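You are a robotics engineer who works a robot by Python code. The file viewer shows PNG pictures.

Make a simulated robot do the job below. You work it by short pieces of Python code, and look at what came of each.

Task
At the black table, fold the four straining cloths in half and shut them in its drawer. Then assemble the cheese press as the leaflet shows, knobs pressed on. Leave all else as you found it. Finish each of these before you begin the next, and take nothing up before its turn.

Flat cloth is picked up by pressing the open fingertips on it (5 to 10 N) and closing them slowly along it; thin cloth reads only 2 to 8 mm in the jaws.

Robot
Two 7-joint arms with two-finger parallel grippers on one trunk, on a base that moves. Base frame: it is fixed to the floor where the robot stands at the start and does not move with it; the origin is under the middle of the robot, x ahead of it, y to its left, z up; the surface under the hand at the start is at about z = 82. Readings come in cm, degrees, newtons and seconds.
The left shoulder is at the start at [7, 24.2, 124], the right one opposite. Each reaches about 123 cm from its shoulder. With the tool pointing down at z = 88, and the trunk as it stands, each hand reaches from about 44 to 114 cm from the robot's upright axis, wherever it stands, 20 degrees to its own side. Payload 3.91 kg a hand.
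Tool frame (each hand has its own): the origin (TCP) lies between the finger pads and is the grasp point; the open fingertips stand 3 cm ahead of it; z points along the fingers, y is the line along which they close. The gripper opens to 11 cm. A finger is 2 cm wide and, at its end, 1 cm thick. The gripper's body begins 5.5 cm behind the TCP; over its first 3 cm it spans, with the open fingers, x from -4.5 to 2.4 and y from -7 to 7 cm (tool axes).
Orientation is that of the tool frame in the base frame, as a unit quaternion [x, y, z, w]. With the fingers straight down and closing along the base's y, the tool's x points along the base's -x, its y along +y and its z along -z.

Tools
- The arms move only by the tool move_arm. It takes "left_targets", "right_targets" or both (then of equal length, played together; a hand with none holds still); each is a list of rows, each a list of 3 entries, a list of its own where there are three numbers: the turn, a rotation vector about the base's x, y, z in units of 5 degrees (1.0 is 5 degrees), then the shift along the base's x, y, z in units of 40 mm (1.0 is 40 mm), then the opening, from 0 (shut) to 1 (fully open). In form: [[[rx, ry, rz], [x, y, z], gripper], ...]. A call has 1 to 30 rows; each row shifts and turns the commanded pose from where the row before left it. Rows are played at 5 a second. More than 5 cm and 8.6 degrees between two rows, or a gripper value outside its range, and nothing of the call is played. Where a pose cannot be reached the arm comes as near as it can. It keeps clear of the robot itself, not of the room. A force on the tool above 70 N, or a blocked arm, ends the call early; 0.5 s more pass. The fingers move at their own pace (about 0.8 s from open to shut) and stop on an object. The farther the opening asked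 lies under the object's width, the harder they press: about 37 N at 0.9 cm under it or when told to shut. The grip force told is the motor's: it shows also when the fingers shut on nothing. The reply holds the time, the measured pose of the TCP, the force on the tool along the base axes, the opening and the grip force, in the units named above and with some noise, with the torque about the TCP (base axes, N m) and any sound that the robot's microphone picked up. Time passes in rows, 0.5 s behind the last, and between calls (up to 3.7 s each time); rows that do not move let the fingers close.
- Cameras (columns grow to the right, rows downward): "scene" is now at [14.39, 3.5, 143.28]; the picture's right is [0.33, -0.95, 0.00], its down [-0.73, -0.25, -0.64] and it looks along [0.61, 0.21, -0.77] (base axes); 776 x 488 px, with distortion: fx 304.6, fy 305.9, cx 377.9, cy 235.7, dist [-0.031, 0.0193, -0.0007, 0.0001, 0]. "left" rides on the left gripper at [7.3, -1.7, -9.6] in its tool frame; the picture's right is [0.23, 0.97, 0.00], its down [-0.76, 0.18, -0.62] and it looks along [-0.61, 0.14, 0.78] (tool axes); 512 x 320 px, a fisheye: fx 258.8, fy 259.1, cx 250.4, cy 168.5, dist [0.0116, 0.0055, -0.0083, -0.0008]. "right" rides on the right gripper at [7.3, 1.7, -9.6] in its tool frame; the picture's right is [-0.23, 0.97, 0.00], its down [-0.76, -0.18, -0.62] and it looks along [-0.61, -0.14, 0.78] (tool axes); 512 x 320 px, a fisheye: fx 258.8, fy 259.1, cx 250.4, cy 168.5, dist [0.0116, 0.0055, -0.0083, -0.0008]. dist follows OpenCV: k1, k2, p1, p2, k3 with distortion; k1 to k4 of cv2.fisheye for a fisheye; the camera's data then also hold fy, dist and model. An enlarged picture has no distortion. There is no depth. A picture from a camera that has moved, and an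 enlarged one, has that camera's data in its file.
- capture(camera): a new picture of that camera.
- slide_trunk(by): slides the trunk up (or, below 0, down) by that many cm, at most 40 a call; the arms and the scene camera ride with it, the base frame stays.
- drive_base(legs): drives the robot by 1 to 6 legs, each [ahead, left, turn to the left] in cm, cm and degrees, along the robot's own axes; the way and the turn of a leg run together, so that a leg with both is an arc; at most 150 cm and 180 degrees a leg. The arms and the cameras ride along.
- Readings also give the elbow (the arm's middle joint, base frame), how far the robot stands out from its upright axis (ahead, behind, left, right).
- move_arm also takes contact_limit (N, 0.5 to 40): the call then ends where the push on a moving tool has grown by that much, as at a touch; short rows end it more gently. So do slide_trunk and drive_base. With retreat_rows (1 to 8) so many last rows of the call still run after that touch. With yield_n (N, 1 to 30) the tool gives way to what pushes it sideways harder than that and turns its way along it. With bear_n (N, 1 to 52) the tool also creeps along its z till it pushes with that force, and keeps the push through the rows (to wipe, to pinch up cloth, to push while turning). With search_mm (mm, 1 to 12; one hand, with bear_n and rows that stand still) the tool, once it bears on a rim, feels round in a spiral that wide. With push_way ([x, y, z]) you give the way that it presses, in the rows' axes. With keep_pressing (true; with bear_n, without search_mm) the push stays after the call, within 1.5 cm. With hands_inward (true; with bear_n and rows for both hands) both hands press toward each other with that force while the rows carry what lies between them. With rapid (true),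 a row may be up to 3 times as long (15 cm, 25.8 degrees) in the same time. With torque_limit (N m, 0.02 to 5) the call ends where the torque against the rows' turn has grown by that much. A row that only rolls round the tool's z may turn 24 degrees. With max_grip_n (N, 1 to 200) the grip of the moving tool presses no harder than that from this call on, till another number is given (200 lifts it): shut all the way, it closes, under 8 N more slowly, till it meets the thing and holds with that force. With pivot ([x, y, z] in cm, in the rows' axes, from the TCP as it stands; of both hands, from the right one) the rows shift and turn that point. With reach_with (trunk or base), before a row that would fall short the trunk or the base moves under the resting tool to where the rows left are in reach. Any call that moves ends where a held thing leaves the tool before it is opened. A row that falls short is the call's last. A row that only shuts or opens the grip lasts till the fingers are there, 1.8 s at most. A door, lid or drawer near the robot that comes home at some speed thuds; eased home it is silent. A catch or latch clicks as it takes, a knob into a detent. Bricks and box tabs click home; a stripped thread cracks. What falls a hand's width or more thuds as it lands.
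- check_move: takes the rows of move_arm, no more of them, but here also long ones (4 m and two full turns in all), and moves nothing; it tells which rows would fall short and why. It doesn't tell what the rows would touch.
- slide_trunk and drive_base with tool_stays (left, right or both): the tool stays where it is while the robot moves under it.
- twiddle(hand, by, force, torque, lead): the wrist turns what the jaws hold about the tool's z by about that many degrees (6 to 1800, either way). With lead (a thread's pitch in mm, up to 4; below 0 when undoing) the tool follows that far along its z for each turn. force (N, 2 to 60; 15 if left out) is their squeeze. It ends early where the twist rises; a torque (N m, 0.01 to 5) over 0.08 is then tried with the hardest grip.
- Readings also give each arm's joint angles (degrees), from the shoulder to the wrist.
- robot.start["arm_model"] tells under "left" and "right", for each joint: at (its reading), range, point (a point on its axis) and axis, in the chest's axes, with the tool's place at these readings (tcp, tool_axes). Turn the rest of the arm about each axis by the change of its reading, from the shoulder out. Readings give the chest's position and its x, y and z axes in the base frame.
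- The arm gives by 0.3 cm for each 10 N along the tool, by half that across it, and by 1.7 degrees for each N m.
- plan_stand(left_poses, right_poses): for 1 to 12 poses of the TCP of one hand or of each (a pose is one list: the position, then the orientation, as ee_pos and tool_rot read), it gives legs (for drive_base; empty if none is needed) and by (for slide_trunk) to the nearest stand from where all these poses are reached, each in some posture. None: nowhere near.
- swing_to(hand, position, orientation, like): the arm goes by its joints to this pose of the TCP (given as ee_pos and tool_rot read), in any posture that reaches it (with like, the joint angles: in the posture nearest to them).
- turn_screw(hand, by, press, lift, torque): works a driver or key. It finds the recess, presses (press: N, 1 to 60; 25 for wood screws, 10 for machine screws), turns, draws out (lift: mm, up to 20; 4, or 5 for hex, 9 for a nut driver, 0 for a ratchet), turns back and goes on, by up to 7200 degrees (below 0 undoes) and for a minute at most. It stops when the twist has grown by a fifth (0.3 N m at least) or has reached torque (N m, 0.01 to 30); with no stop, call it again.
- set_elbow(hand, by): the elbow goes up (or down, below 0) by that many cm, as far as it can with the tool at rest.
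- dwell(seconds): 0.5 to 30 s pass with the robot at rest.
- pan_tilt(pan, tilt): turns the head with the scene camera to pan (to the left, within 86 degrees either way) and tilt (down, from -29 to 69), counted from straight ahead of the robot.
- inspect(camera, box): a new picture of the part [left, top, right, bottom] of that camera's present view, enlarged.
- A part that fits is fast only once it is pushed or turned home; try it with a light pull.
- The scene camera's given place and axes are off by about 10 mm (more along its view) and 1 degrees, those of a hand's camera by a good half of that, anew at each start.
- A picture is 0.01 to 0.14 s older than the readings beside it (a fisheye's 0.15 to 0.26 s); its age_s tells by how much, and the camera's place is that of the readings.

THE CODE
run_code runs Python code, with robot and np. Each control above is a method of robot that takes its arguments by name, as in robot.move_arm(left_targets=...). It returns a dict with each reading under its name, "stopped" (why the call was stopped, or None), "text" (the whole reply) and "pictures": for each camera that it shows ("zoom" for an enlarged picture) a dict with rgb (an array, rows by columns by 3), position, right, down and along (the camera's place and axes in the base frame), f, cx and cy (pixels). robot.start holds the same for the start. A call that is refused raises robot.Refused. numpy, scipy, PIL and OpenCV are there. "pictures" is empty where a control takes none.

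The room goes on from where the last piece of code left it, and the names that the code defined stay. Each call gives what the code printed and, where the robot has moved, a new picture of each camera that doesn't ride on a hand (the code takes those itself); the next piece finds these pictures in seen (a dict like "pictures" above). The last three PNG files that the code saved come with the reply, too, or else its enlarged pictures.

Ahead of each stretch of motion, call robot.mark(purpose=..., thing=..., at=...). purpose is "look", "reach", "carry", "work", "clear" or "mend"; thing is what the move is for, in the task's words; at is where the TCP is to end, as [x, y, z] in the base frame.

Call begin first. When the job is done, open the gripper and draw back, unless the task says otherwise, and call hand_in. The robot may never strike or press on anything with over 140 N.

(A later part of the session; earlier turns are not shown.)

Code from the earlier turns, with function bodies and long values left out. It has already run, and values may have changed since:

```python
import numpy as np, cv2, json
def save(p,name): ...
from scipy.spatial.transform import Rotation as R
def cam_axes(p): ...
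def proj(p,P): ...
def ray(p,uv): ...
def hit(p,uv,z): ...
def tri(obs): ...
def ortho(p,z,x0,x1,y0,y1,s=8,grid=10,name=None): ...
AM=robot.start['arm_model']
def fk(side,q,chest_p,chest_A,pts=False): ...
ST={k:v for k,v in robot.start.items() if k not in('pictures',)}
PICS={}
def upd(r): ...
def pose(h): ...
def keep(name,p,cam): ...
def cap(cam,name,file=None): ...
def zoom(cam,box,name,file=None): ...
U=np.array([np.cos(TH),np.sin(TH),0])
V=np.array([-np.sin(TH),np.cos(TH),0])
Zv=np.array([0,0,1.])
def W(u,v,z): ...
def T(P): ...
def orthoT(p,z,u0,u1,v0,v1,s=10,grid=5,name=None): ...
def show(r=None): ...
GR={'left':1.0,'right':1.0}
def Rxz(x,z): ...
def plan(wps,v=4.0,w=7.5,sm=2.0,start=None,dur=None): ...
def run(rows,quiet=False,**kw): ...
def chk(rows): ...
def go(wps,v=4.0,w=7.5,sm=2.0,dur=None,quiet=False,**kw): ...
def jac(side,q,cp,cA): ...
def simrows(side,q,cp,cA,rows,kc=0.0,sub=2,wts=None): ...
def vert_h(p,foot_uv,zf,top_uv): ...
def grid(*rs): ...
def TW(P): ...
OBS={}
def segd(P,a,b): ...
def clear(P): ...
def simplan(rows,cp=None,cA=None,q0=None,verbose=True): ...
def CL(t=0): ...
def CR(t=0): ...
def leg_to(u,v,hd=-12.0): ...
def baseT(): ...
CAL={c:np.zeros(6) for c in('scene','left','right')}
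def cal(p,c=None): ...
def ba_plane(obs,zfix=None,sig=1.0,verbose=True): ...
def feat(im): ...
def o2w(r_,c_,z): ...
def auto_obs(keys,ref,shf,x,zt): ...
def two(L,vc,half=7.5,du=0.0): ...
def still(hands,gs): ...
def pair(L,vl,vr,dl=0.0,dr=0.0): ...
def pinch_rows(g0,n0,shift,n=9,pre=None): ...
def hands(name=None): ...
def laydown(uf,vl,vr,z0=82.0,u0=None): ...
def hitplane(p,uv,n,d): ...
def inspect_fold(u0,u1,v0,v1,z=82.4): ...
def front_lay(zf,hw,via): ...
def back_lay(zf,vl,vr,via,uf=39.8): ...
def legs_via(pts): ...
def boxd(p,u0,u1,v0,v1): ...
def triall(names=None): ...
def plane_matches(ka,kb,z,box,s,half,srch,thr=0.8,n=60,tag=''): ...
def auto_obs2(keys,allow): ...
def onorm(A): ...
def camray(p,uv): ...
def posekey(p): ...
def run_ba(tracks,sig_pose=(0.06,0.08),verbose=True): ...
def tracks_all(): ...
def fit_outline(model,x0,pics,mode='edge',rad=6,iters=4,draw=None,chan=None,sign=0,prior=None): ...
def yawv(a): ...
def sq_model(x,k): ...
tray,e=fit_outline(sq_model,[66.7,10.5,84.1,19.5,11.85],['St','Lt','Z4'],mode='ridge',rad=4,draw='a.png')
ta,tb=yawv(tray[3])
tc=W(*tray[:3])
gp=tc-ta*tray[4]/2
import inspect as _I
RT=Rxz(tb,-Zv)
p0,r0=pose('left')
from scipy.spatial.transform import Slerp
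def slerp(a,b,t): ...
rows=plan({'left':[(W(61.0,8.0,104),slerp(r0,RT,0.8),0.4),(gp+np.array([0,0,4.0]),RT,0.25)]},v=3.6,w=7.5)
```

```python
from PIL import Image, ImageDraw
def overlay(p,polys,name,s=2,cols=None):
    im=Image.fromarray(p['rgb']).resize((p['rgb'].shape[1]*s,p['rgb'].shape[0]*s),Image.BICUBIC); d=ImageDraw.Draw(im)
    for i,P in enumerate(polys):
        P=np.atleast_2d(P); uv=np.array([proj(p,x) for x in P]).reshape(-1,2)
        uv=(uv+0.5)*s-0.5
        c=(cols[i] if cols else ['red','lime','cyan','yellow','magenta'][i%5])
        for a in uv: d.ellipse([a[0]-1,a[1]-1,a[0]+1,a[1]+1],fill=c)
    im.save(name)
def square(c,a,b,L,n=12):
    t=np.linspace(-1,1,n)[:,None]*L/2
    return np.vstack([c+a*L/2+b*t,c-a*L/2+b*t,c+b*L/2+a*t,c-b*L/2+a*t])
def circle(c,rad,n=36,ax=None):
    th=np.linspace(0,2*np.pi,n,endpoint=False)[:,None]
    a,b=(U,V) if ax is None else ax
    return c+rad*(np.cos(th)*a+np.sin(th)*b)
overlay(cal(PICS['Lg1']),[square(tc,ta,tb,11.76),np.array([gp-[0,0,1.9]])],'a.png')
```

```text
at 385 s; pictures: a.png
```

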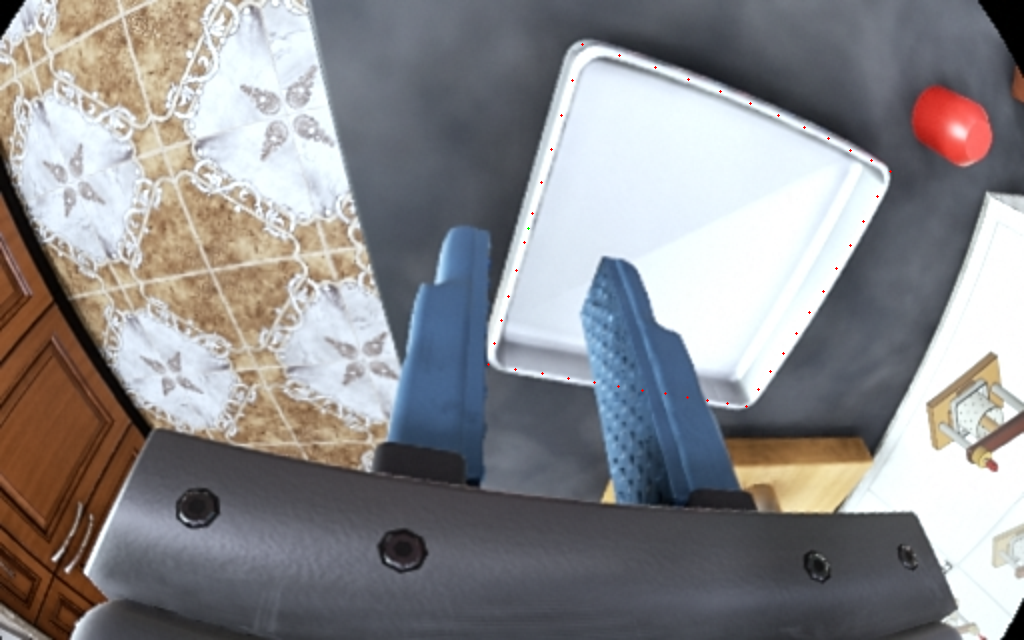

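```python
r=go({'left':[(gp,RT,0.25)]},v=1.6)
r=run(still(['left'],[[0.0]]) if False else {'left':[[[0,0,0],[0,0,0],0.0]]})
print(GR)
GR['left']=0.0
show()
```

```text
left T [60.97 12.59 86.04] F(T) [-0.1  0.3  0.4] w 2.87 gf 0.0 elbowT [ 30. -24. 125.] q [62, 36, -90, 78, 70, -69, -155]
right T [112.6  -11.14 117.98] F(T) [-0.   0.1  0.6] w 9.74 gf 0.0 elbowT [156. -40. 135.] q [60, 66, -68, 132, 68, -90, -27]
  | left joints allow a turn about the tool's z of: [10.0, -360.0]
left T [60.97 12.6  86.01] F(T) [0.5 0.4 0.6] w 0.2 gf 37.1 elbowT [ 31. -24. 125.] q [62, 36, -90, 78, 70, -69, -155]
right T [112.61 -11.13 117.98] F(T) [0.3 0.2 0.5] w 9.74 gf 0.1 elbowT [156. -40. 135.] q [60, 66, -68, 132, 68, -90, -27]
  | left_mean force: [0.25, 0.22, 0.5]
  | right_mean force: [0.09, 0.19, 0.52]
  | left joints allow a turn about the tool's z of: [10.0, -360.0]
{'left': 0.0, 'right': 0.9}
left T [60.97 12.6  86.01] F(T) [0.5 0.4 0.6] w 0.2 gf 37.1 elbowT [ 31. -24. 125.] q [62, 36, -90, 78, 70, -69, -155]
right T [112.61 -11.13 117.98] F(T) [0.3 0.2 0.5] w 9.74 gf 0.1 elbowT [156. -40. 135.] q [60, 66, -68, 132, 68, -90, -27]
at 387 s; pictures: scene
```

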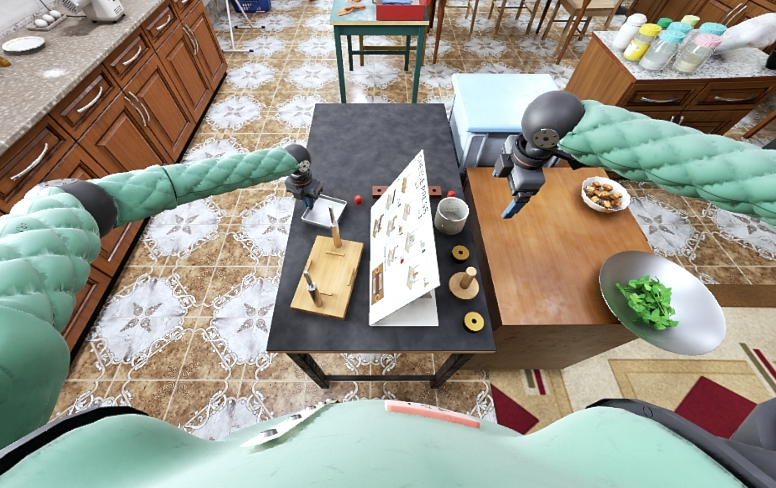

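```python
ub,vb=yawv(11.6)
cb=W(70.31,-13.89,84.0)
def Bp(a,b,z): 
    P=cb+ub*a+vb*b; P[2]=z; return P
def Bc(P):
    d=np.array(P)-cb; return np.array([d@ub,d@vb,P[2]])
print(Bc(gp),Bc(tc))
RP=Rxz(vb,-Zv)
robot.mark(purpose="carry", thing="tray of the cheese press", at=list(map(float,Bp(-5.88,0,88.0))))
r=go({'left':[(gp+np.array([0,0,3.5]),RT,0.0),(Bp(-14.9,22,91.0),slerp(RT,RP,0.4),0.0)]},v=2.2)
cap('left','Lg2','a.png')
zoom('scene',[270,150,390,290],'Sz1','b.png')
```

```text
[-14.34318259  24.06962478  86.        ] [-8.5232341  23.24854167 84.10412587]
left T [60.19 10.61 90.95] F(T) [ 0.3  0.2 -0.7] w 0.2 gf 37.2 elbowT [ 28. -25. 127.] q [64, 40, -89, 85, 70, -73, -148]
right T [112.61 -11.11 117.98] F(T) [0.3 0.1 0.6] w 9.74 gf 0.1 elbowT [156. -40. 135.] q [60, 66, -68, 132, 68, -90, -27]
  | left joints allow a turn about the tool's z of: [20.0, -360.0]
at 388 s; pictures: scene, a.png, b.png
```

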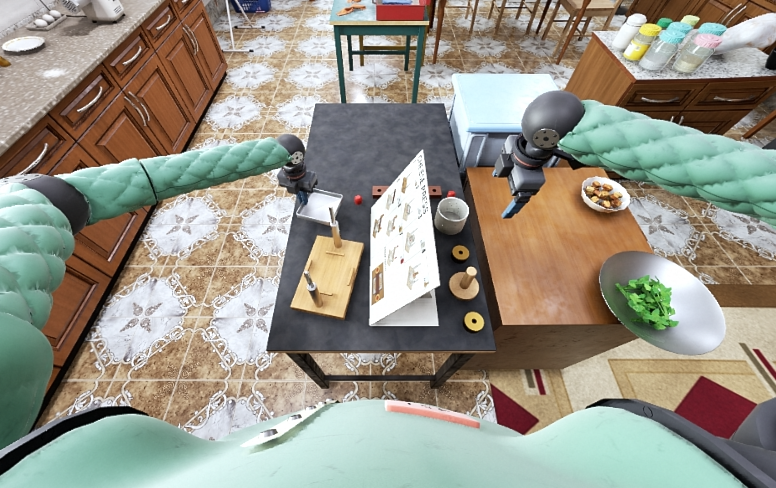

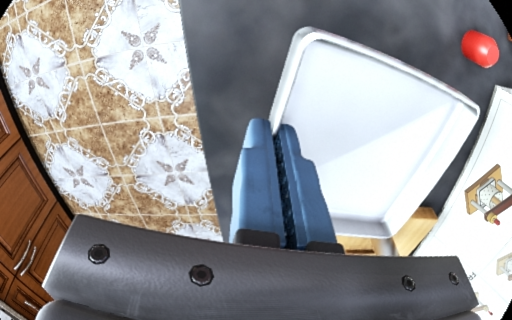

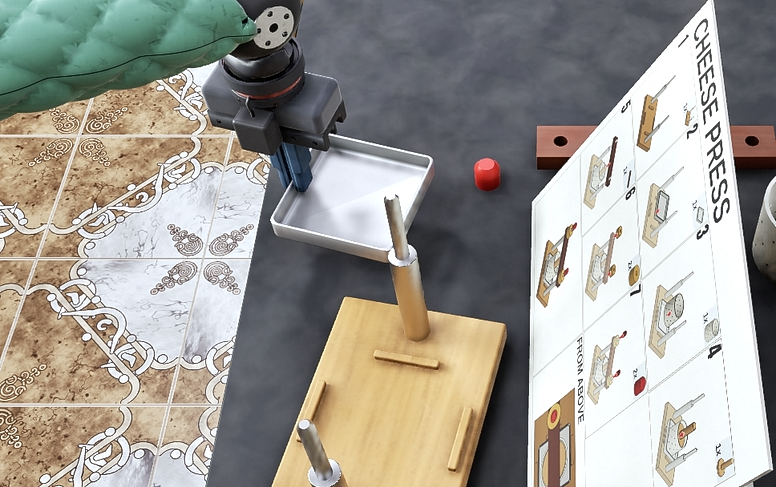

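```python
p,rr=pose('left')
M=rr.as_matrix()
# nominal in-hand
off=RT.inv().apply(tc-np.array([*W(60.97,12.6,86.01)]))
print(off)
cN=p+rr.apply(off); aN=rr.apply(RT.inv().apply(ta)); bN=rr.apply(RT.inv().apply(tb))
overlay(cal(PICS['Lg2']),[square(cN,aN,bN,11.76)],'a.png')
overlay(cal(PICS['Sz1']),[square(cN,aN,bN,11.76)],'b.png',s=1)
rows=plan({'left':[(Bp(-15.3,8,91.0),RP,0.0),(Bp(-14.5,1.0,90.8),RP,0.0),(Bp(-9.5,0,90.3),RP,0.0),(Bp(-5.88,0,89.8),RP,0.0)]},v=2.6)
print(chk(rows)['text']); res=simplan(rows)
# tray corner clearance to posts
P=p.copy(); Q=rr
mn=99
for row in rows['left']:
    P=P+np.array(row[1])*4; Q=R.from_rotvec(np.radians(np.array(row[0])*5))*Q
    c=P+Q.apply(off); S=square(c,Q.apply(RT.inv().apply(ta)),Q.apply(RT.inv().apply(tb)),12.0,30)
    d=min(np.linalg.norm(S[:,:2]-W(72.38,-4.05,0)[:2],axis=1).min(),np.linalg.norm(S[:,:2]-W(68.24,-23.73,0)[:2],axis=1).min())-1.15
    print(Bc(c).round(1),round(d,1))
```

```text
[0.01728101 6.00906218 1.90587413]
14 rows: every row is in reach
every row is in reach
left end elbow [ 22. -35. 121.] clear {'post1': 8, 'post2': 7} margins [108, 63, 60, 29, 95, 36, 24]
[-8.9 20.8 89. ] 4.4
[-8.9 19.1 89. ] 3.2
[-9.  16.7 89. ] 2.2
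[-9.1 14.3 89.1] 2.1
[-9.2 11.9 89.1] 2.1
[-9.2  9.5 89.1] 2.1
[-9.1  7.1 89.1] 2.0
[-8.9  4.6 89. ] 1.8
[-8.4  2.3 88.9] 1.9
[-7.1  0.9 88.8] 2.2
[-4.8  0.3 88.5] 2.6
[-2.3  0.1 88.2] 2.8
[-0.5  0.  88. ] 2.9
[ 0.1  0.  87.9] 2.9
at 388 s; pictures: scene, a.png, b.png
```

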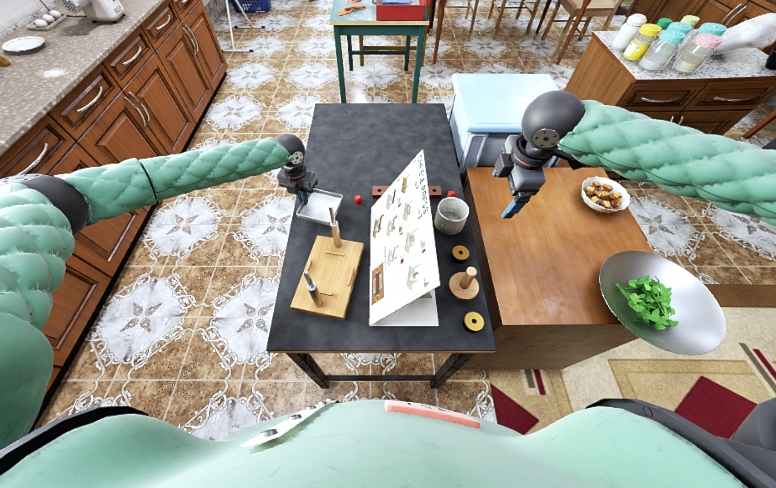

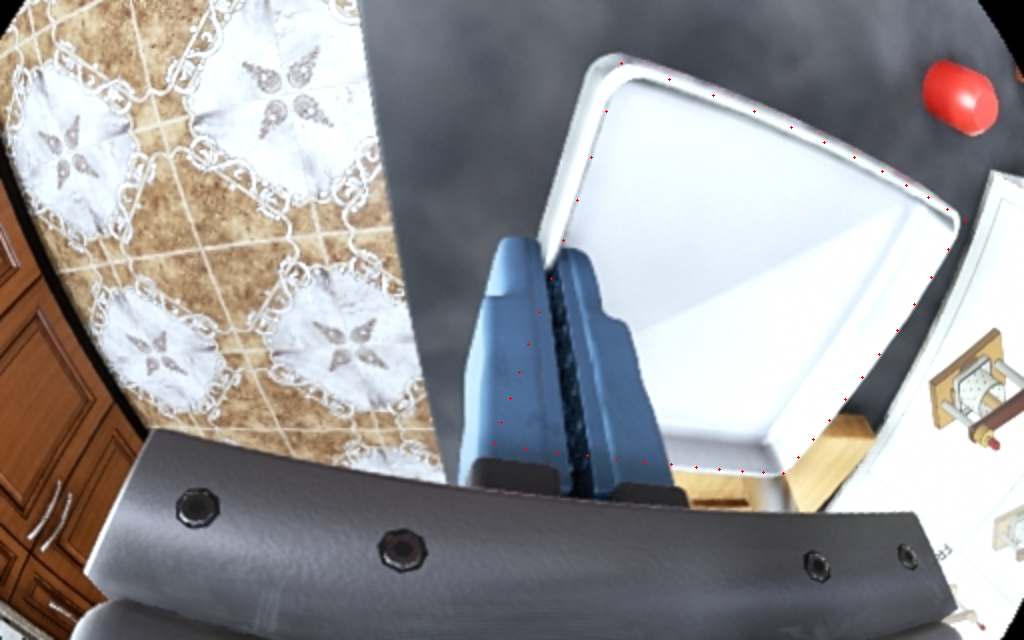

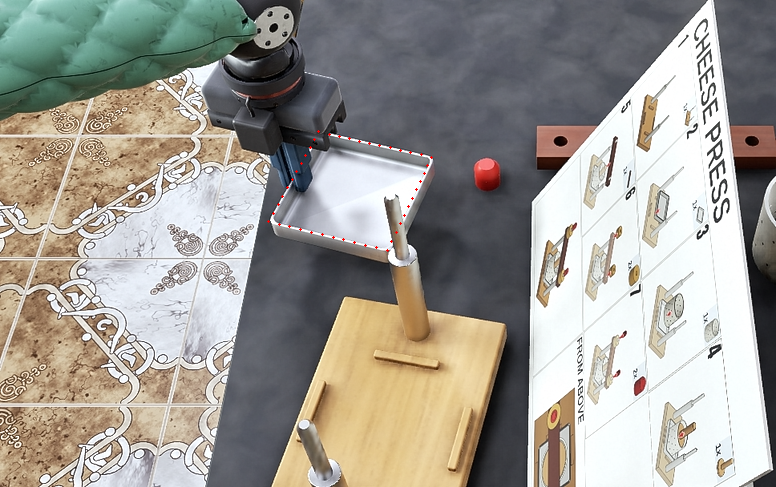

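```python
r=run(rows)
off=np.array([0,5.88,1.9])
cap('left','Lg3','a.png')
zoom('scene',[275,200,385,325],'Sz1','b.png')
p,rr=pose('left'); print(Bc(p), (rr*RP.inv()).as_rotvec()*57.3)
```

```text
left T [ 64.53 -12.71  89.87] F(T) [-0.2  0.1 -0.7] w 0.2 gf 37.3 elbowT [ 21. -33. 125.] q [56, 49, -93, 115, 57, -74, -122]
right T [112.58 -11.13 117.99] F(T) [0.1 0.1 0.3] w 9.74 gf 0.0 elbowT [156. -40. 135.] q [60, 66, -68, 132, 68, -90, -27]
  | left joints allow a turn about the tool's z of: [60.0, -360.0]
[-5.89626775e+00 -6.35548898e-03  8.98700000e+01] [-0.0331461  -0.15866145 -0.0688064 ]
at 392 s; pictures: scene, a.png, b.png
```

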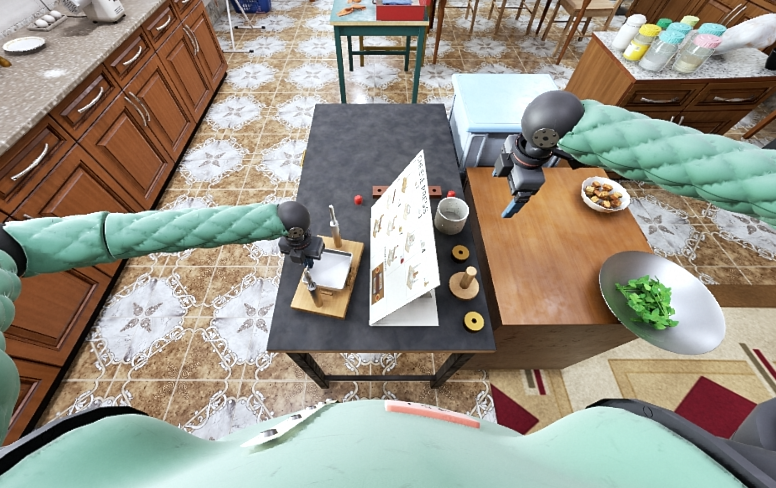

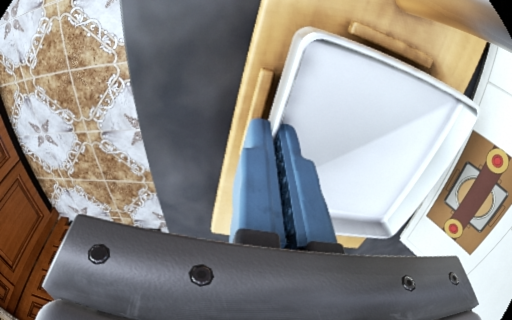

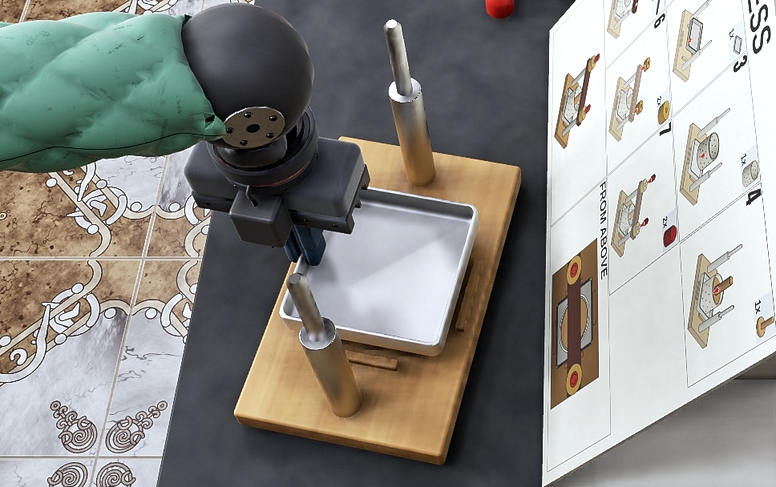

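```python
def cleats():
    out=[]
    t=np.linspace(-3,3,9)
    for s in (-1,1):
        out.append(np.array([Bp(s*6.375,x,84.7) for x in t])); out.append(np.array([Bp(x,s*6.375,84.7) for x in t]))
    return np.vstack(out)
cN=p+rr.apply(off); aN=rr.apply([0,1,0]); bN=rr.apply([1,0,0])
print(Bc(cN))
overlay(cal(PICS['Lg3']),[square(cN,aN,bN,11.76),cleats()],'a.png',cols=['red','blue'])
overlay(cal(PICS['Sz1']),[square(cN,aN,bN,11.76),cleats()],'b.png',s=1,cols=['red','blue'])
```

```text
[-1.10328522e-02 -1.23250235e-02  8.79862870e+01]
at 392 s; pictures: a.png, b.png
```

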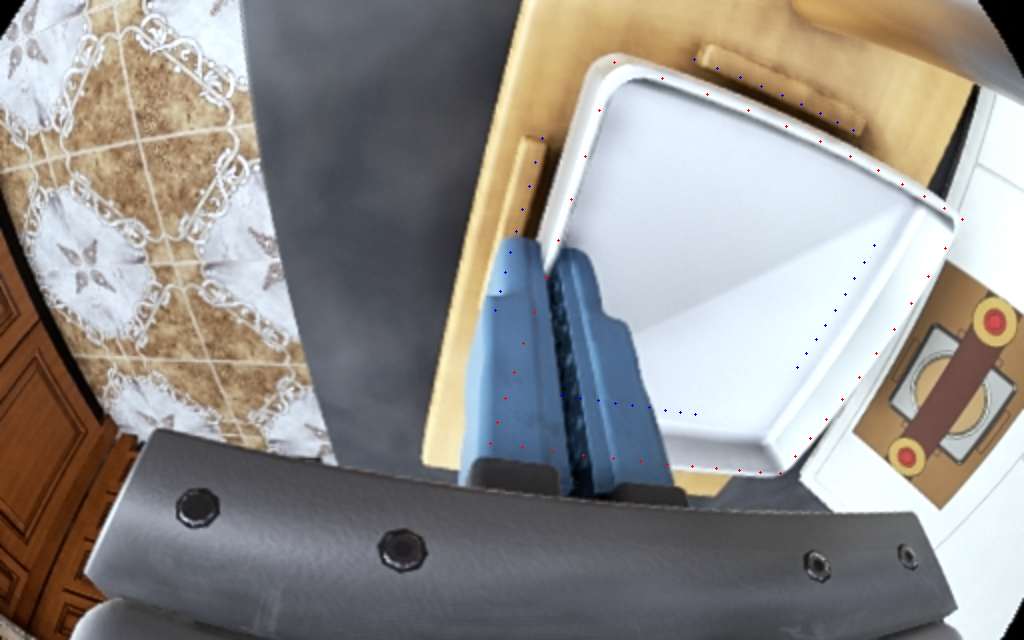

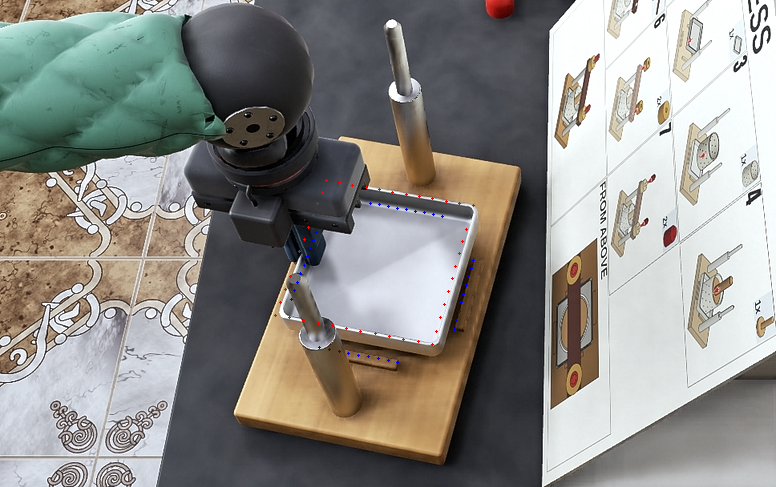

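```python
rows=plan({'left':[(Bp(-5.85,0,87.75),RP,0.0)]},v=0.45,sm=0.5)
r=run(rows,contact_limit=4)
p,rr=pose('left'); print(Bc(p), r['stopped'])
cap('left','Lg4','a.png')
zoom('scene',[275,200,385,325],'Sz1','b.png')
```

```text
STOPPED: stopped in row 6 (left hand): the force on the tool changed by as much as was asked; the commanded pose now lies on the row's line, as far along as the tool got
left T [ 64.54 -12.62  88.44] F(T) [-0.2  0.1 -0.7] w 0.2 gf 36.8 elbowT [ 21. -33. 124.] q [56, 49, -93, 113, 56, -73, -122]
right T [112.58 -11.09 117.96] F(T) [0.2 0.  0.3] w 9.74 gf 0.0 elbowT [156. -40. 135.] q [60, 66, -68, 132, 68, -90, -27]
  | left joints allow a turn about the tool's z of: [60.0, -360.0]
  | stopped in row 6 (left hand): the force on the tool changed by as much as was asked; the commanded pose now lies on the row's line, as far along as the tool got
[-5.90480828e+00  8.81276277e-02  8.84400000e+01] stopped in row 6 (left hand): the force on the tool changed by as much as was asked; the commanded pose now lies on the row's line, as far along as the tool got
at 393 s; pictures: scene, a.png, b.png
```

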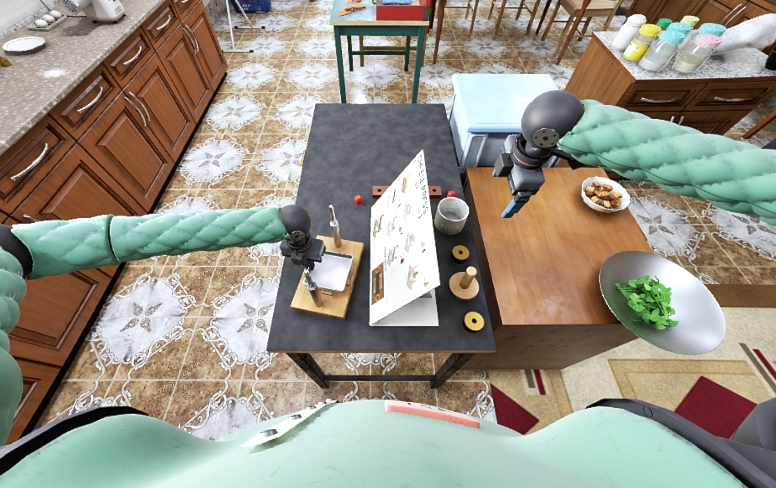

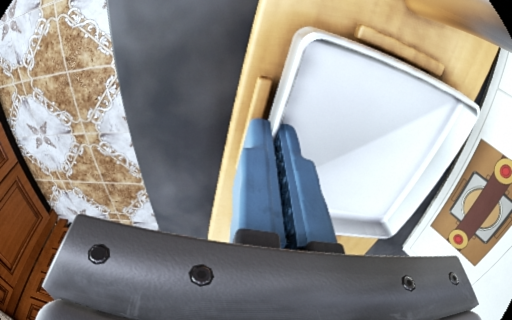

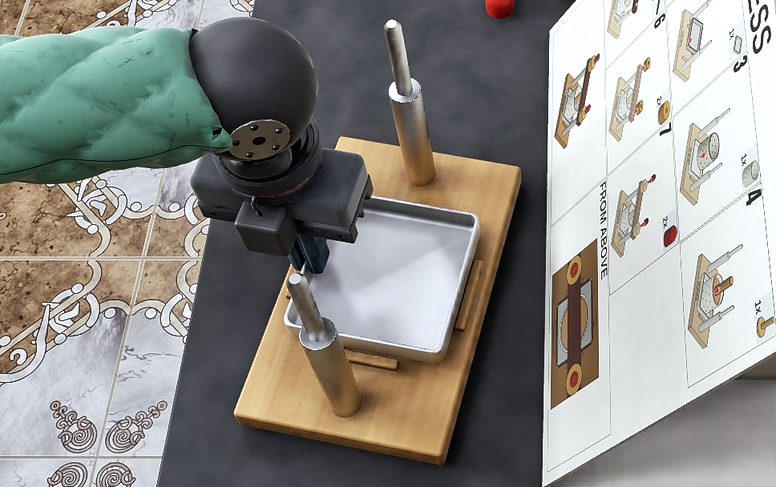

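```python
print(len(rows['left']),[round(x[1][2]*4,2) for x in rows['left']])
print(r['text'])
zoom('scene',[305,262,365,302],'Sz2','a.png')
zoom('left',[330,0,490,100],'Lz1','b.png')
zoom('left',[210,40,330,150],'Lz2','c.png')
```

```text
6 [-0.29, -0.39, -0.39, -0.39, -0.39, -0.29]
t: 393.3
left_ee_pos: [60.51, -25.76, 88.44]
left_tool_rot: [0.837, 0.547, 0.001, 0.001]
left_contact_force: [-0.2, 0.1, -0.7]
left_moment: [0.01, 0.02, 0.0]
left_grip_width: 0.2
left_finger_force: 36.8
left_joint angles: [55.5, 48.8, -93.2, 113.4, 56.1, -73.0, -121.9]
left_elbow: [13.9, -36.4, 124.2]
right_ee_pos: [107.81, -34.25, 117.96]
right_tool_rot: [0.992, -0.095, 0.012, -0.086]
right_contact_force: [0.2, 0.0, 0.3]
right_moment: [0.01, 0.03, 0.01]
right_grip_width: 9.74
right_finger_force: 0.0
right_joint angles: [60.3, 65.6, -68.1, 132.2, 68.1, -89.6, -27.0]
right_elbow: [144.0, -71.8, 134.6]
left joints allow a turn about the tool's z of: [60.0, -360.0]
trunk travel left (down, up): [-90.6, 3.4]
robot x, y, heading: [67.9, -86.23, 78.4]
stands out: [68.0, 27.0, 71.0, 81.0]
chest position: [67.76, -85.53, 146.01]
chest axes: [[0.1999, 0.9798, -0.0081], [-0.9798, 0.1999, 0.0007], [0.0023, 0.0077, 1.0]]
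head pan, tilt: [-0.1, 55.0]
stopped in row 6 (left hand): the force on the tool changed by as much as was asked; the commanded pose now lies on the row's line, as far along as the tool got
at 393 s; pictures: a.png, b.png, c.png
```

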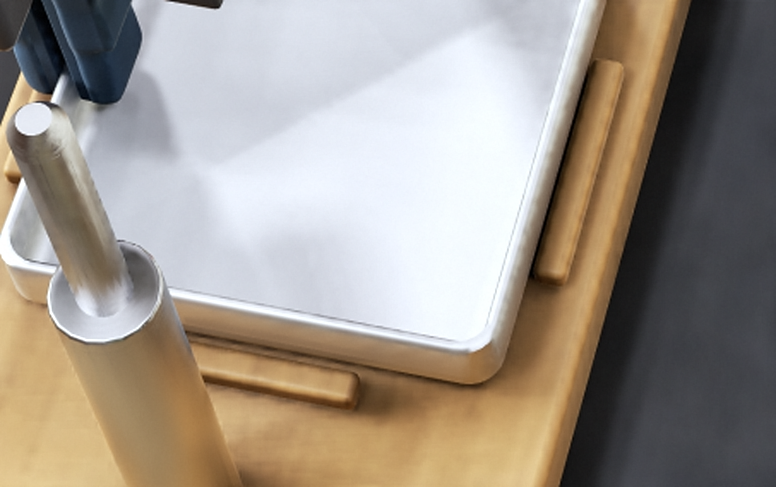

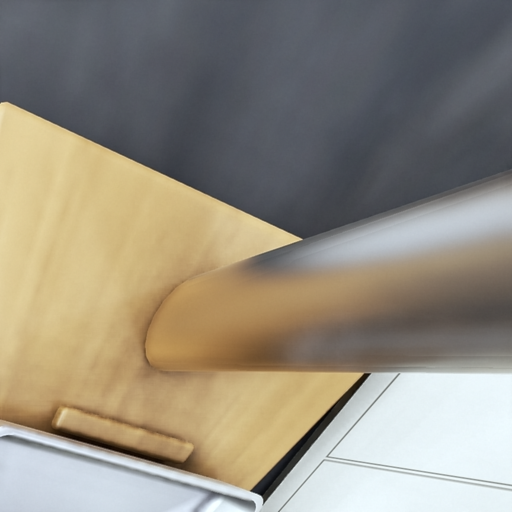

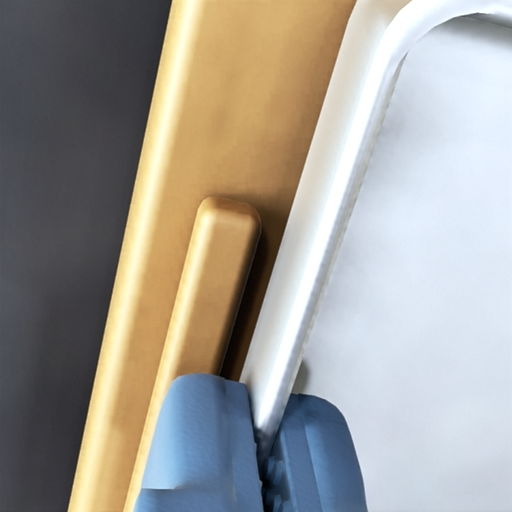

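```python
p,rr=pose('left')
r=run({'left':[[[0,0,0],[0,0,-0.2/4],0.0],[[0,0,0],[0,0,-0.18/4],0.0]]})
print(Bc(pose('left')[0]), ST['left_moment'])
```

```text
left T [ 64.6  -12.72  88.41] F(T) [-0.8 -0.3  8.4] w 0.2 gf 37.4 elbowT [ 21. -33. 124.] q [55, 49, -93, 113, 56, -73, -122]
right T [112.61 -11.17 118.01] F(T) [0.1 0.2 0.6] w 9.74 gf 0.1 elbowT [156. -40. 135.] q [60, 66, -68, 132, 68, -90, -27]
  | left joints allow a turn about the tool's z of: [60.0, -360.0]
[-5.83327900e+00 -6.61801619e-04  8.84100000e+01] [0.03, 0.02, 0.01]
at 394 s; pictures: scene
```

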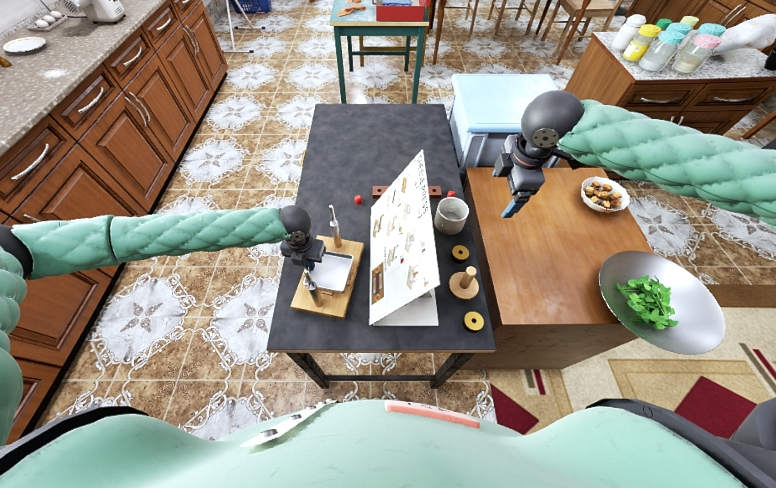

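```python
cap('right','R10')
pr=cal(PICS['R10'])
c=proj(pr,W(109.6,6.15,87)); c=np.ravel(c); print(c)
zoom('right',[int(c[0]-48),int(c[1]-48),int(c[0]+48),int(c[1]+48)],'Rm2')
ps=cal(cap('scene','S10') or PICS['S10']) if False else None
cap('scene','S10'); c=np.ravel(proj(cal(PICS['S10']),W(109.6,6.15,86))); print(c)
zoom('scene',[int(c[0]-40),int(c[1]-25),int(c[0]+40),int(c[1]+25)],'Sm2')
mc=W(109.6,6.15,89.4)
for nm,f in (('Rm2','a.png'),('Sm2','b.png')):
    overlay(cal(PICS[nm]),[circle(mc,4.5,48),circle(W(109.6,6.15,82.05),4.5,48)],f,s=2 if nm[0]=='R' else 1,cols=['red','blue'])
```

```text
[192.45941528  71.52467944]
[450.8573655 215.9280598]
at 394 s; pictures: a.png, b.png
```

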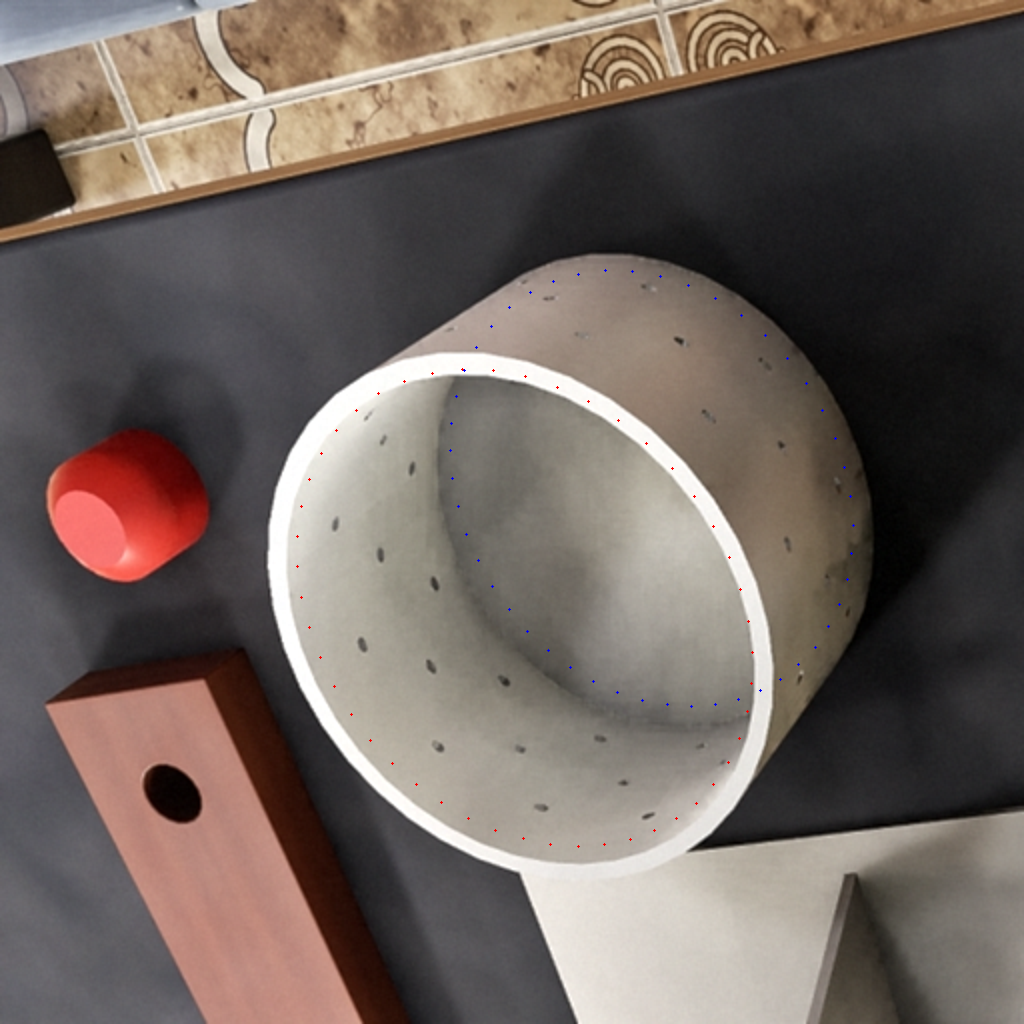

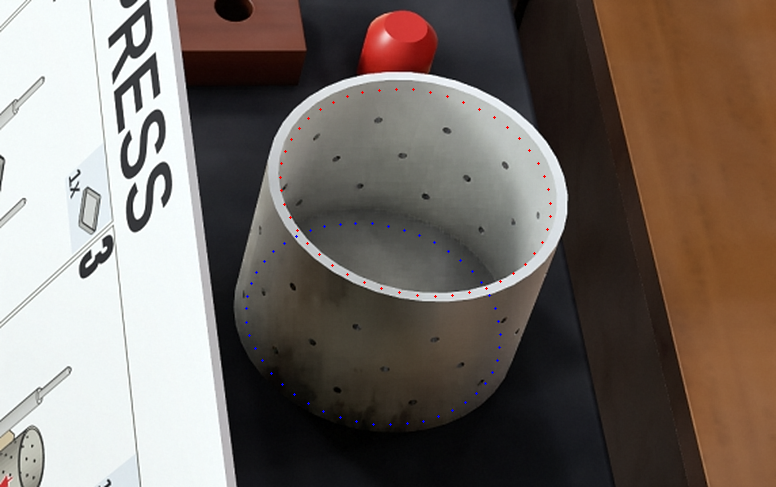

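```python
from scipy.optimize import least_squares
def fit_circle_pts(obs,x0,fixz=None):
    # obs: list of (pic, uv array); x=(u,v,z,r): minimise radial distance of the ray's hit with the plane z
    def res(x):
        z=x[2] if fixz is None else fixz
        c=W(x[0],x[1],z); out=[]
        for p,uvs in obs:
            for uv in uvs:
                h=np.ravel(hit(p,uv,z)); out.append(np.linalg.norm((h-c)[:2])-x[3])
        return np.array(out)
    s=least_squares(res,x0,loss='soft_l1',f_scale=0.05)
    return s.x,np.sqrt(np.mean(s.fun**2))
import cv2
from scipy.ndimage import map_coordinates, gaussian_filter
def edge_pts(p,c,rad,dr=0.35,n=60,sign=-1,chan=None,ang=(0,360),minc=8):
    im=p['rgb'].astype(float); g=im.mean(2) if chan is None else im@np.array(chan,float)
    g=gaussian_filter(g,0.7)
    out=[]
    for th in np.radians(np.linspace(ang[0],ang[1],n,endpoint=False)):
        d=np.cos(th)*U+np.sin(th)*V
        t=np.linspace(rad-dr,rad+dr,57)
        uv=np.array([np.ravel(proj(p,c+d*x)) for x in t])
        val=map_coordinates(g,[uv[:,1],uv[:,0]],order=1)
        gr=np.gradient(val); 
        if sign==0: gr=np.abs(gr)
        else: gr=gr*sign
        k=int(np.argmax(gr[2:-2]))+2
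        lo,hi=max(k-6,0),min(k+6,len(t)-1)
        if abs(val[hi]-val[lo])>minc: out.append(uv[k])
    return np.array(out)
pr,ps=cal(PICS['Rm2']),cal(PICS['Sm2'])
x=np.array([109.65,6.3,89.45,4.92])
for it in range(3):
    c=W(*x[:3]); obs=[(p,edge_pts(p,c,x[3],dr=0.25 if it else 0.4,minc=25)) for p in (pr,ps)]
    x,e=fit_circle_pts(obs,x); print(x.round(2),round(e,3),[len(o[1]) for o in obs])
xo=x.copy()
x[3]-=0.3
for it in range(2):
    c=W(*x[:3]); obs=[(p,edge_pts(p,c,x[3],dr=0.2,sign=1,minc=25)) for p in (pr,ps)]
    x,e=fit_circle_pts(obs,x); print(x.round(2),round(e,3),[len(o[1]) for o in obs])
mould=xo.copy(); mould_in=x[3]
for nm,f in (('Rm2','a.png'),('Sm2','b.png')):
    overlay(cal(PICS[nm]),[circle(W(*xo[:3]),xo[3],48),circle(W(xo[0],xo[1],82.05),xo[3],48)],f,s=2 if nm[0]=='R' else 1,cols=['red','blue'])
```

```text
[109.54   6.08  89.86   4.96] 0.05 [54, 60]
[109.54   6.08  89.86   4.97] 0.033 [54, 60]
[109.54   6.08  89.86   4.97] 0.033 [54, 60]
[109.54   6.08  89.87   4.6 ] 0.017 [50, 53]
[109.54   6.08  89.87   4.6 ] 0.024 [51, 53]
at 394 s; pictures: a.png, b.png
```

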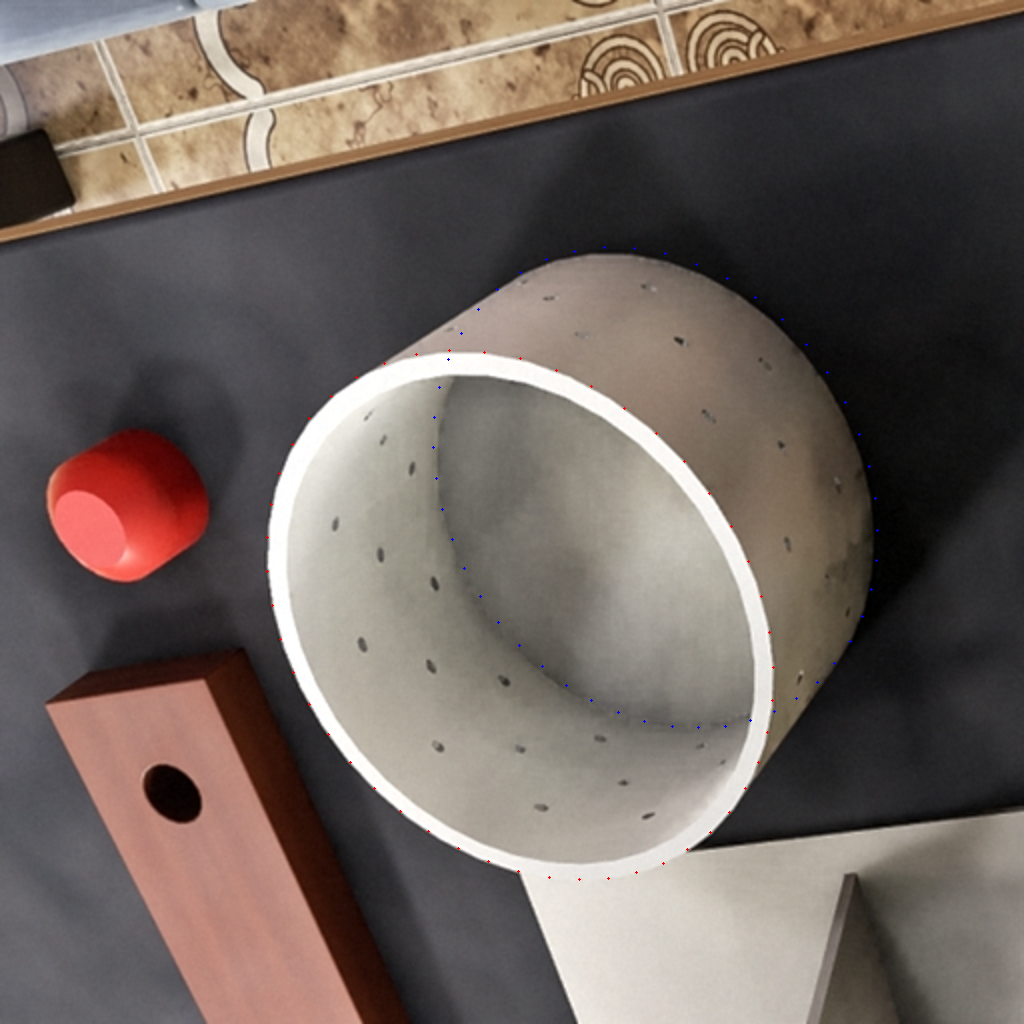

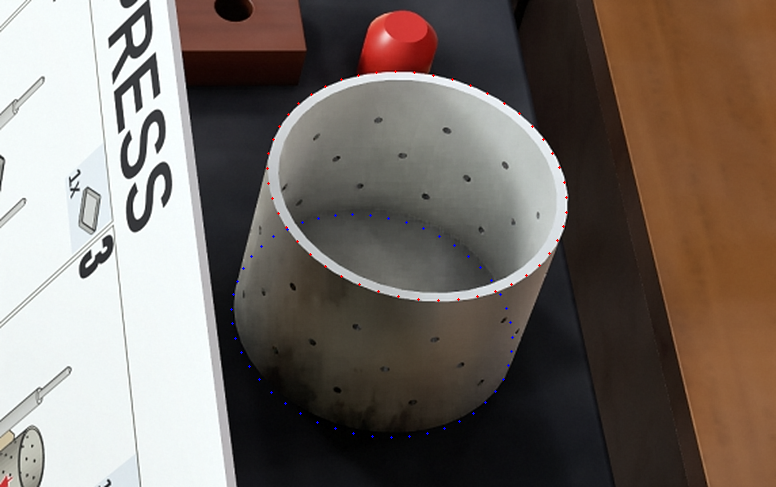

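```python
RM=Rxz(ub,-Zv)
def tiltR(x,toward,deg):
    z=-Zv*np.cos(np.radians(deg))+toward*np.sin(np.radians(deg))
    x=x-z*(x@z); return Rxz(x/np.linalg.norm(x),z)
RLw=tiltR(-U,U,18)
pL,rL=pose('left'); pR,rR=pose('right')
mg=W(mould[0],mould[1],89.5)
wp={'left':[(Bp(-6.3,0,93.0),RP,0.2),(Bp(-13,0,98),slerp(RP,RLw,0.15),0.4),(W(48,-11,106),RLw,0.9)],
    'right':[(pR+(mg+[0,0,14]-pR)*0.2,slerp(rR,RM,0.2),0.95),(pR+(mg+[0,0,14]-pR)*0.6,slerp(rR,RM,0.6),1.0),(mg+np.array([0,0,6.0]),RM,1.0)]}
GRs=dict(GR); GR['left']=0.2
rows=plan(wp,v=3.2)
GR.update(GRs)
print(len(rows['left'])); print(chk(rows)['text']); res=simplan(rows)
for a in rows['left'][:8]: print(np.round(a[0],2),np.round(a[1],2),a[2])
```

```text
18
18 rows: every row is in reach
every row is in reach
left end elbow [ 10. -49. 131.] clear {'post1': 8, 'post2': 7} margins [105, 72, 55, 25, 81, 36, 50]
right end elbow [144. -31. 121.] clear {'leaflet': 8} margins [111, 68, 79, 13, 96, 24, 141]
[-0.    0.01  0.  ] [-0.02  0.01  0.21] 0.2
[-0.03  0.02  0.1 ] [-0.1   0.04  0.55] 0.2063
[-0.11 -0.03  0.56] [-0.32  0.14  0.61] 0.243
[-0.18 -0.09  0.99] [-0.51  0.22  0.46] 0.3087
[-0.2  -0.1   1.11] [-0.49  0.21  0.4 ] 0.375
[-0.24 -0.12  1.3 ] [-0.34  0.12  0.28] 0.4289
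[-0.26 -0.14  1.45] [-0.21  0.05  0.18] 0.4725
[-0.27 -0.14  1.46] [-0.2   0.05  0.17] 0.5152
at 394 s; pictures: scene
```

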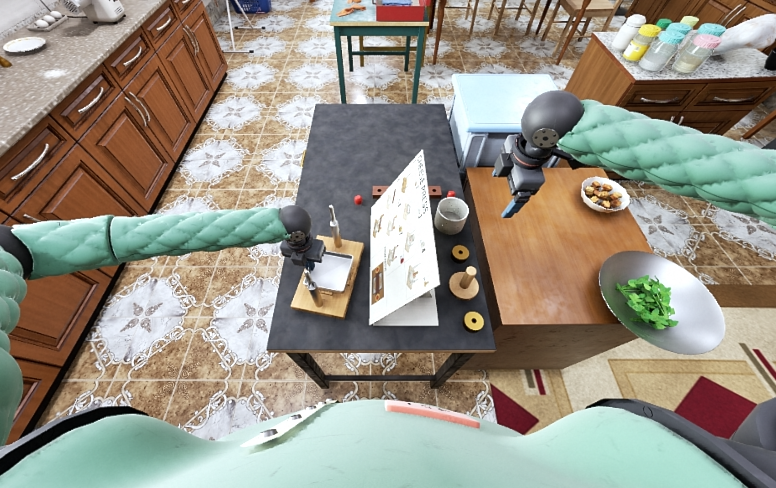

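```python
robot.mark(purpose="clear", thing="tray of the cheese press", at=list(map(float,W(48,-11,106))))
r=run({'left':[[[0,0,0],[0,0,0.3/4],0.0],[[0,0,0],[0,0,0],0.2]]},quiet=True)
GR['left']=0.2
cap('left','Lg5')
robot.mark(purpose="reach", thing="mould of the cheese press", at=list(map(float,mg)))
rows=plan(wp,v=3.2)
r=run(rows)
hands('a.png')
zoom('scene',[275,200,385,325],'Sz1','b.png')
overlay(cal(PICS['tR']),[circle(W(*mould[:3]),mould[3],48)],'c.png')
```

```text
left T [ 48.09 -11.11 105.94] F(T) [-0.6  0.4  1.1] w 9.8 gf 0.2 elbowT [  9. -48. 135.] q [54, 72, -75, 120, 85, -66, -47]
right T [109.57   6.14  95.52] F(T) [-0.   0.6  0.2] w 10.92 gf 0.2 elbowT [144. -30. 123.] q [54, 46, -73, 96, 64, -82, -30]
  | left joints allow a turn about the tool's z of: [120.0, -220.0]
  | right joints allow a turn about the tool's z of: [260.0, -140.0]
at 399 s; pictures: scene, a.png, b.png, c.png
```

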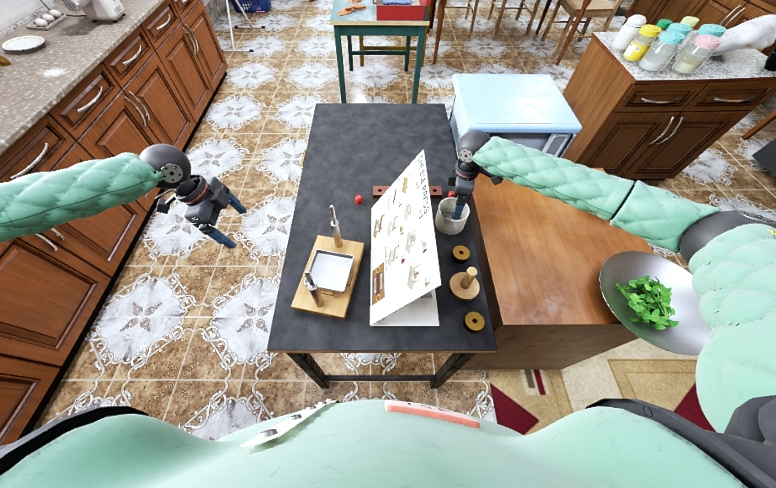

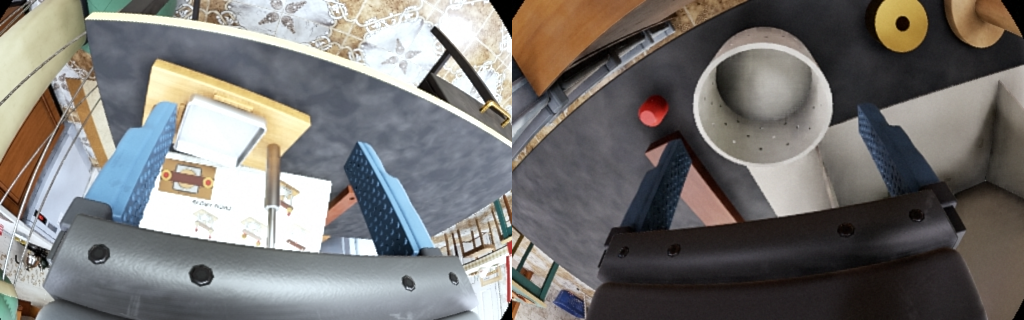

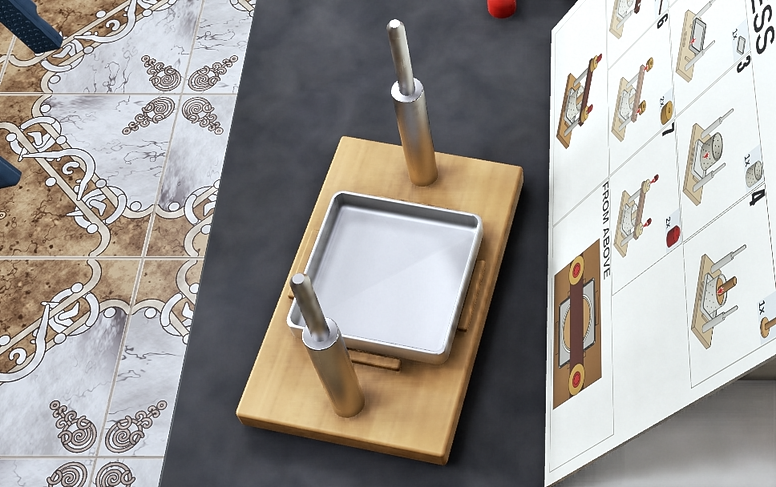

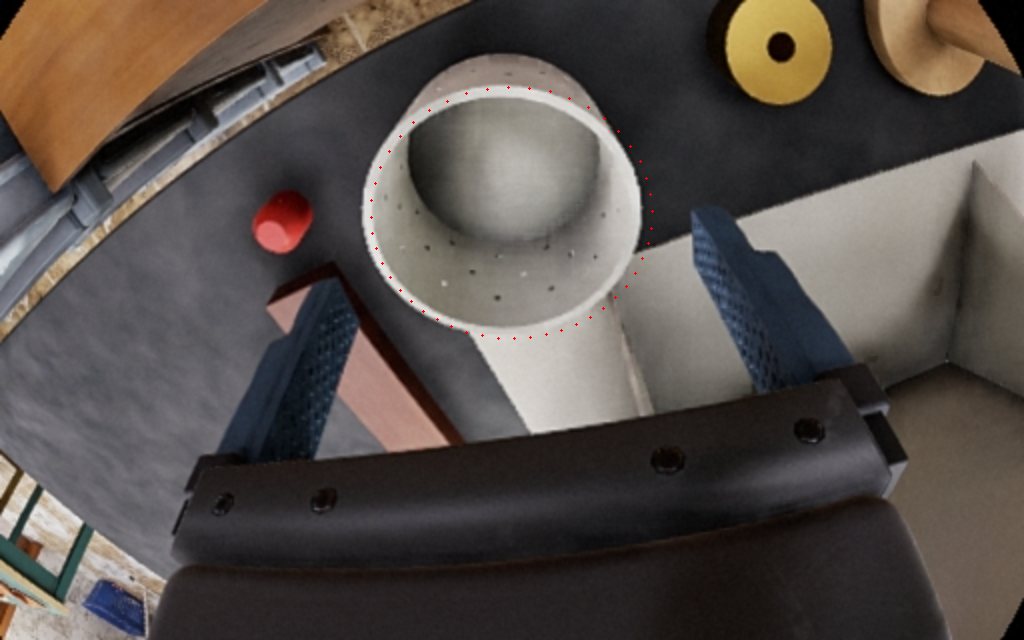

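```python
PICS['Rm3']=PICS['tR']; PICS['Lt3']=PICS['tL']; PICS['St3']=PICS['Sz1']
zoom('right',[150,0,400,190],'Rm4')
pr=cal(PICS['Rm4'])
x=np.array([109.7,6.4,89.87,4.97])
for it in range(3):
    c=W(*x[:3]); obs=[(pr,edge_pts(pr,c,x[3],dr=0.2 if it else 0.3,minc=20))]
    x,e=fit_circle_pts(obs,x,fixz=89.87); print(x.round(2),round(e,3),[len(o[1]) for o in obs])
xm=x.copy()
pR,rR=pose('right'); w=ST['right_grip_width']
def finger_model(h):
    p,rr=pose(h); w=ST[h+'_grip_width']; out=[]
    for s in (-1,1):
        for xx in np.linspace(-1,1,5): out.append(p+rr.apply([xx,s*w/2,3]))
        for zz in np.linspace(-3,3,9):
            out.append(p+rr.apply([1,s*w/2,zz])); out.append(p+rr.apply([-1,s*w/2,zz]))
    return np.array(out)
overlay(cal(PICS['Rm3']),[circle(W(*xm[:3]),xm[3],48),finger_model('right')],'a.png',s=2)
overlay(cal(PICS['Lt3']),[square(Bp(0,0,86.5),ub,vb,11.76),finger_model('left'),cleats()],'b.png',s=2)
print(CAL)
```

```text
[109.79   6.36  89.88   4.9 ] 0.077 [52]
[109.78   6.36  89.88   4.9 ] 0.034 [51]
[109.78   6.36  89.88   4.9 ] 0.034 [51]
{'scene': array([ 0.00532513,  0.51017924,  0.46254497,  0.652676  , -0.457741  ,
       -1.25235362]), 'left': array([-0.28744106,  0.10041076,  0.37880002, -1.0495748 , -0.36759077,
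        0.77153425]), 'right': array([-0.47133785, -0.45195282, -0.53360216, -0.21926503,  0.06050067,
       -1.174846  ])}
at 399 s; pictures: a.png, b.png
```

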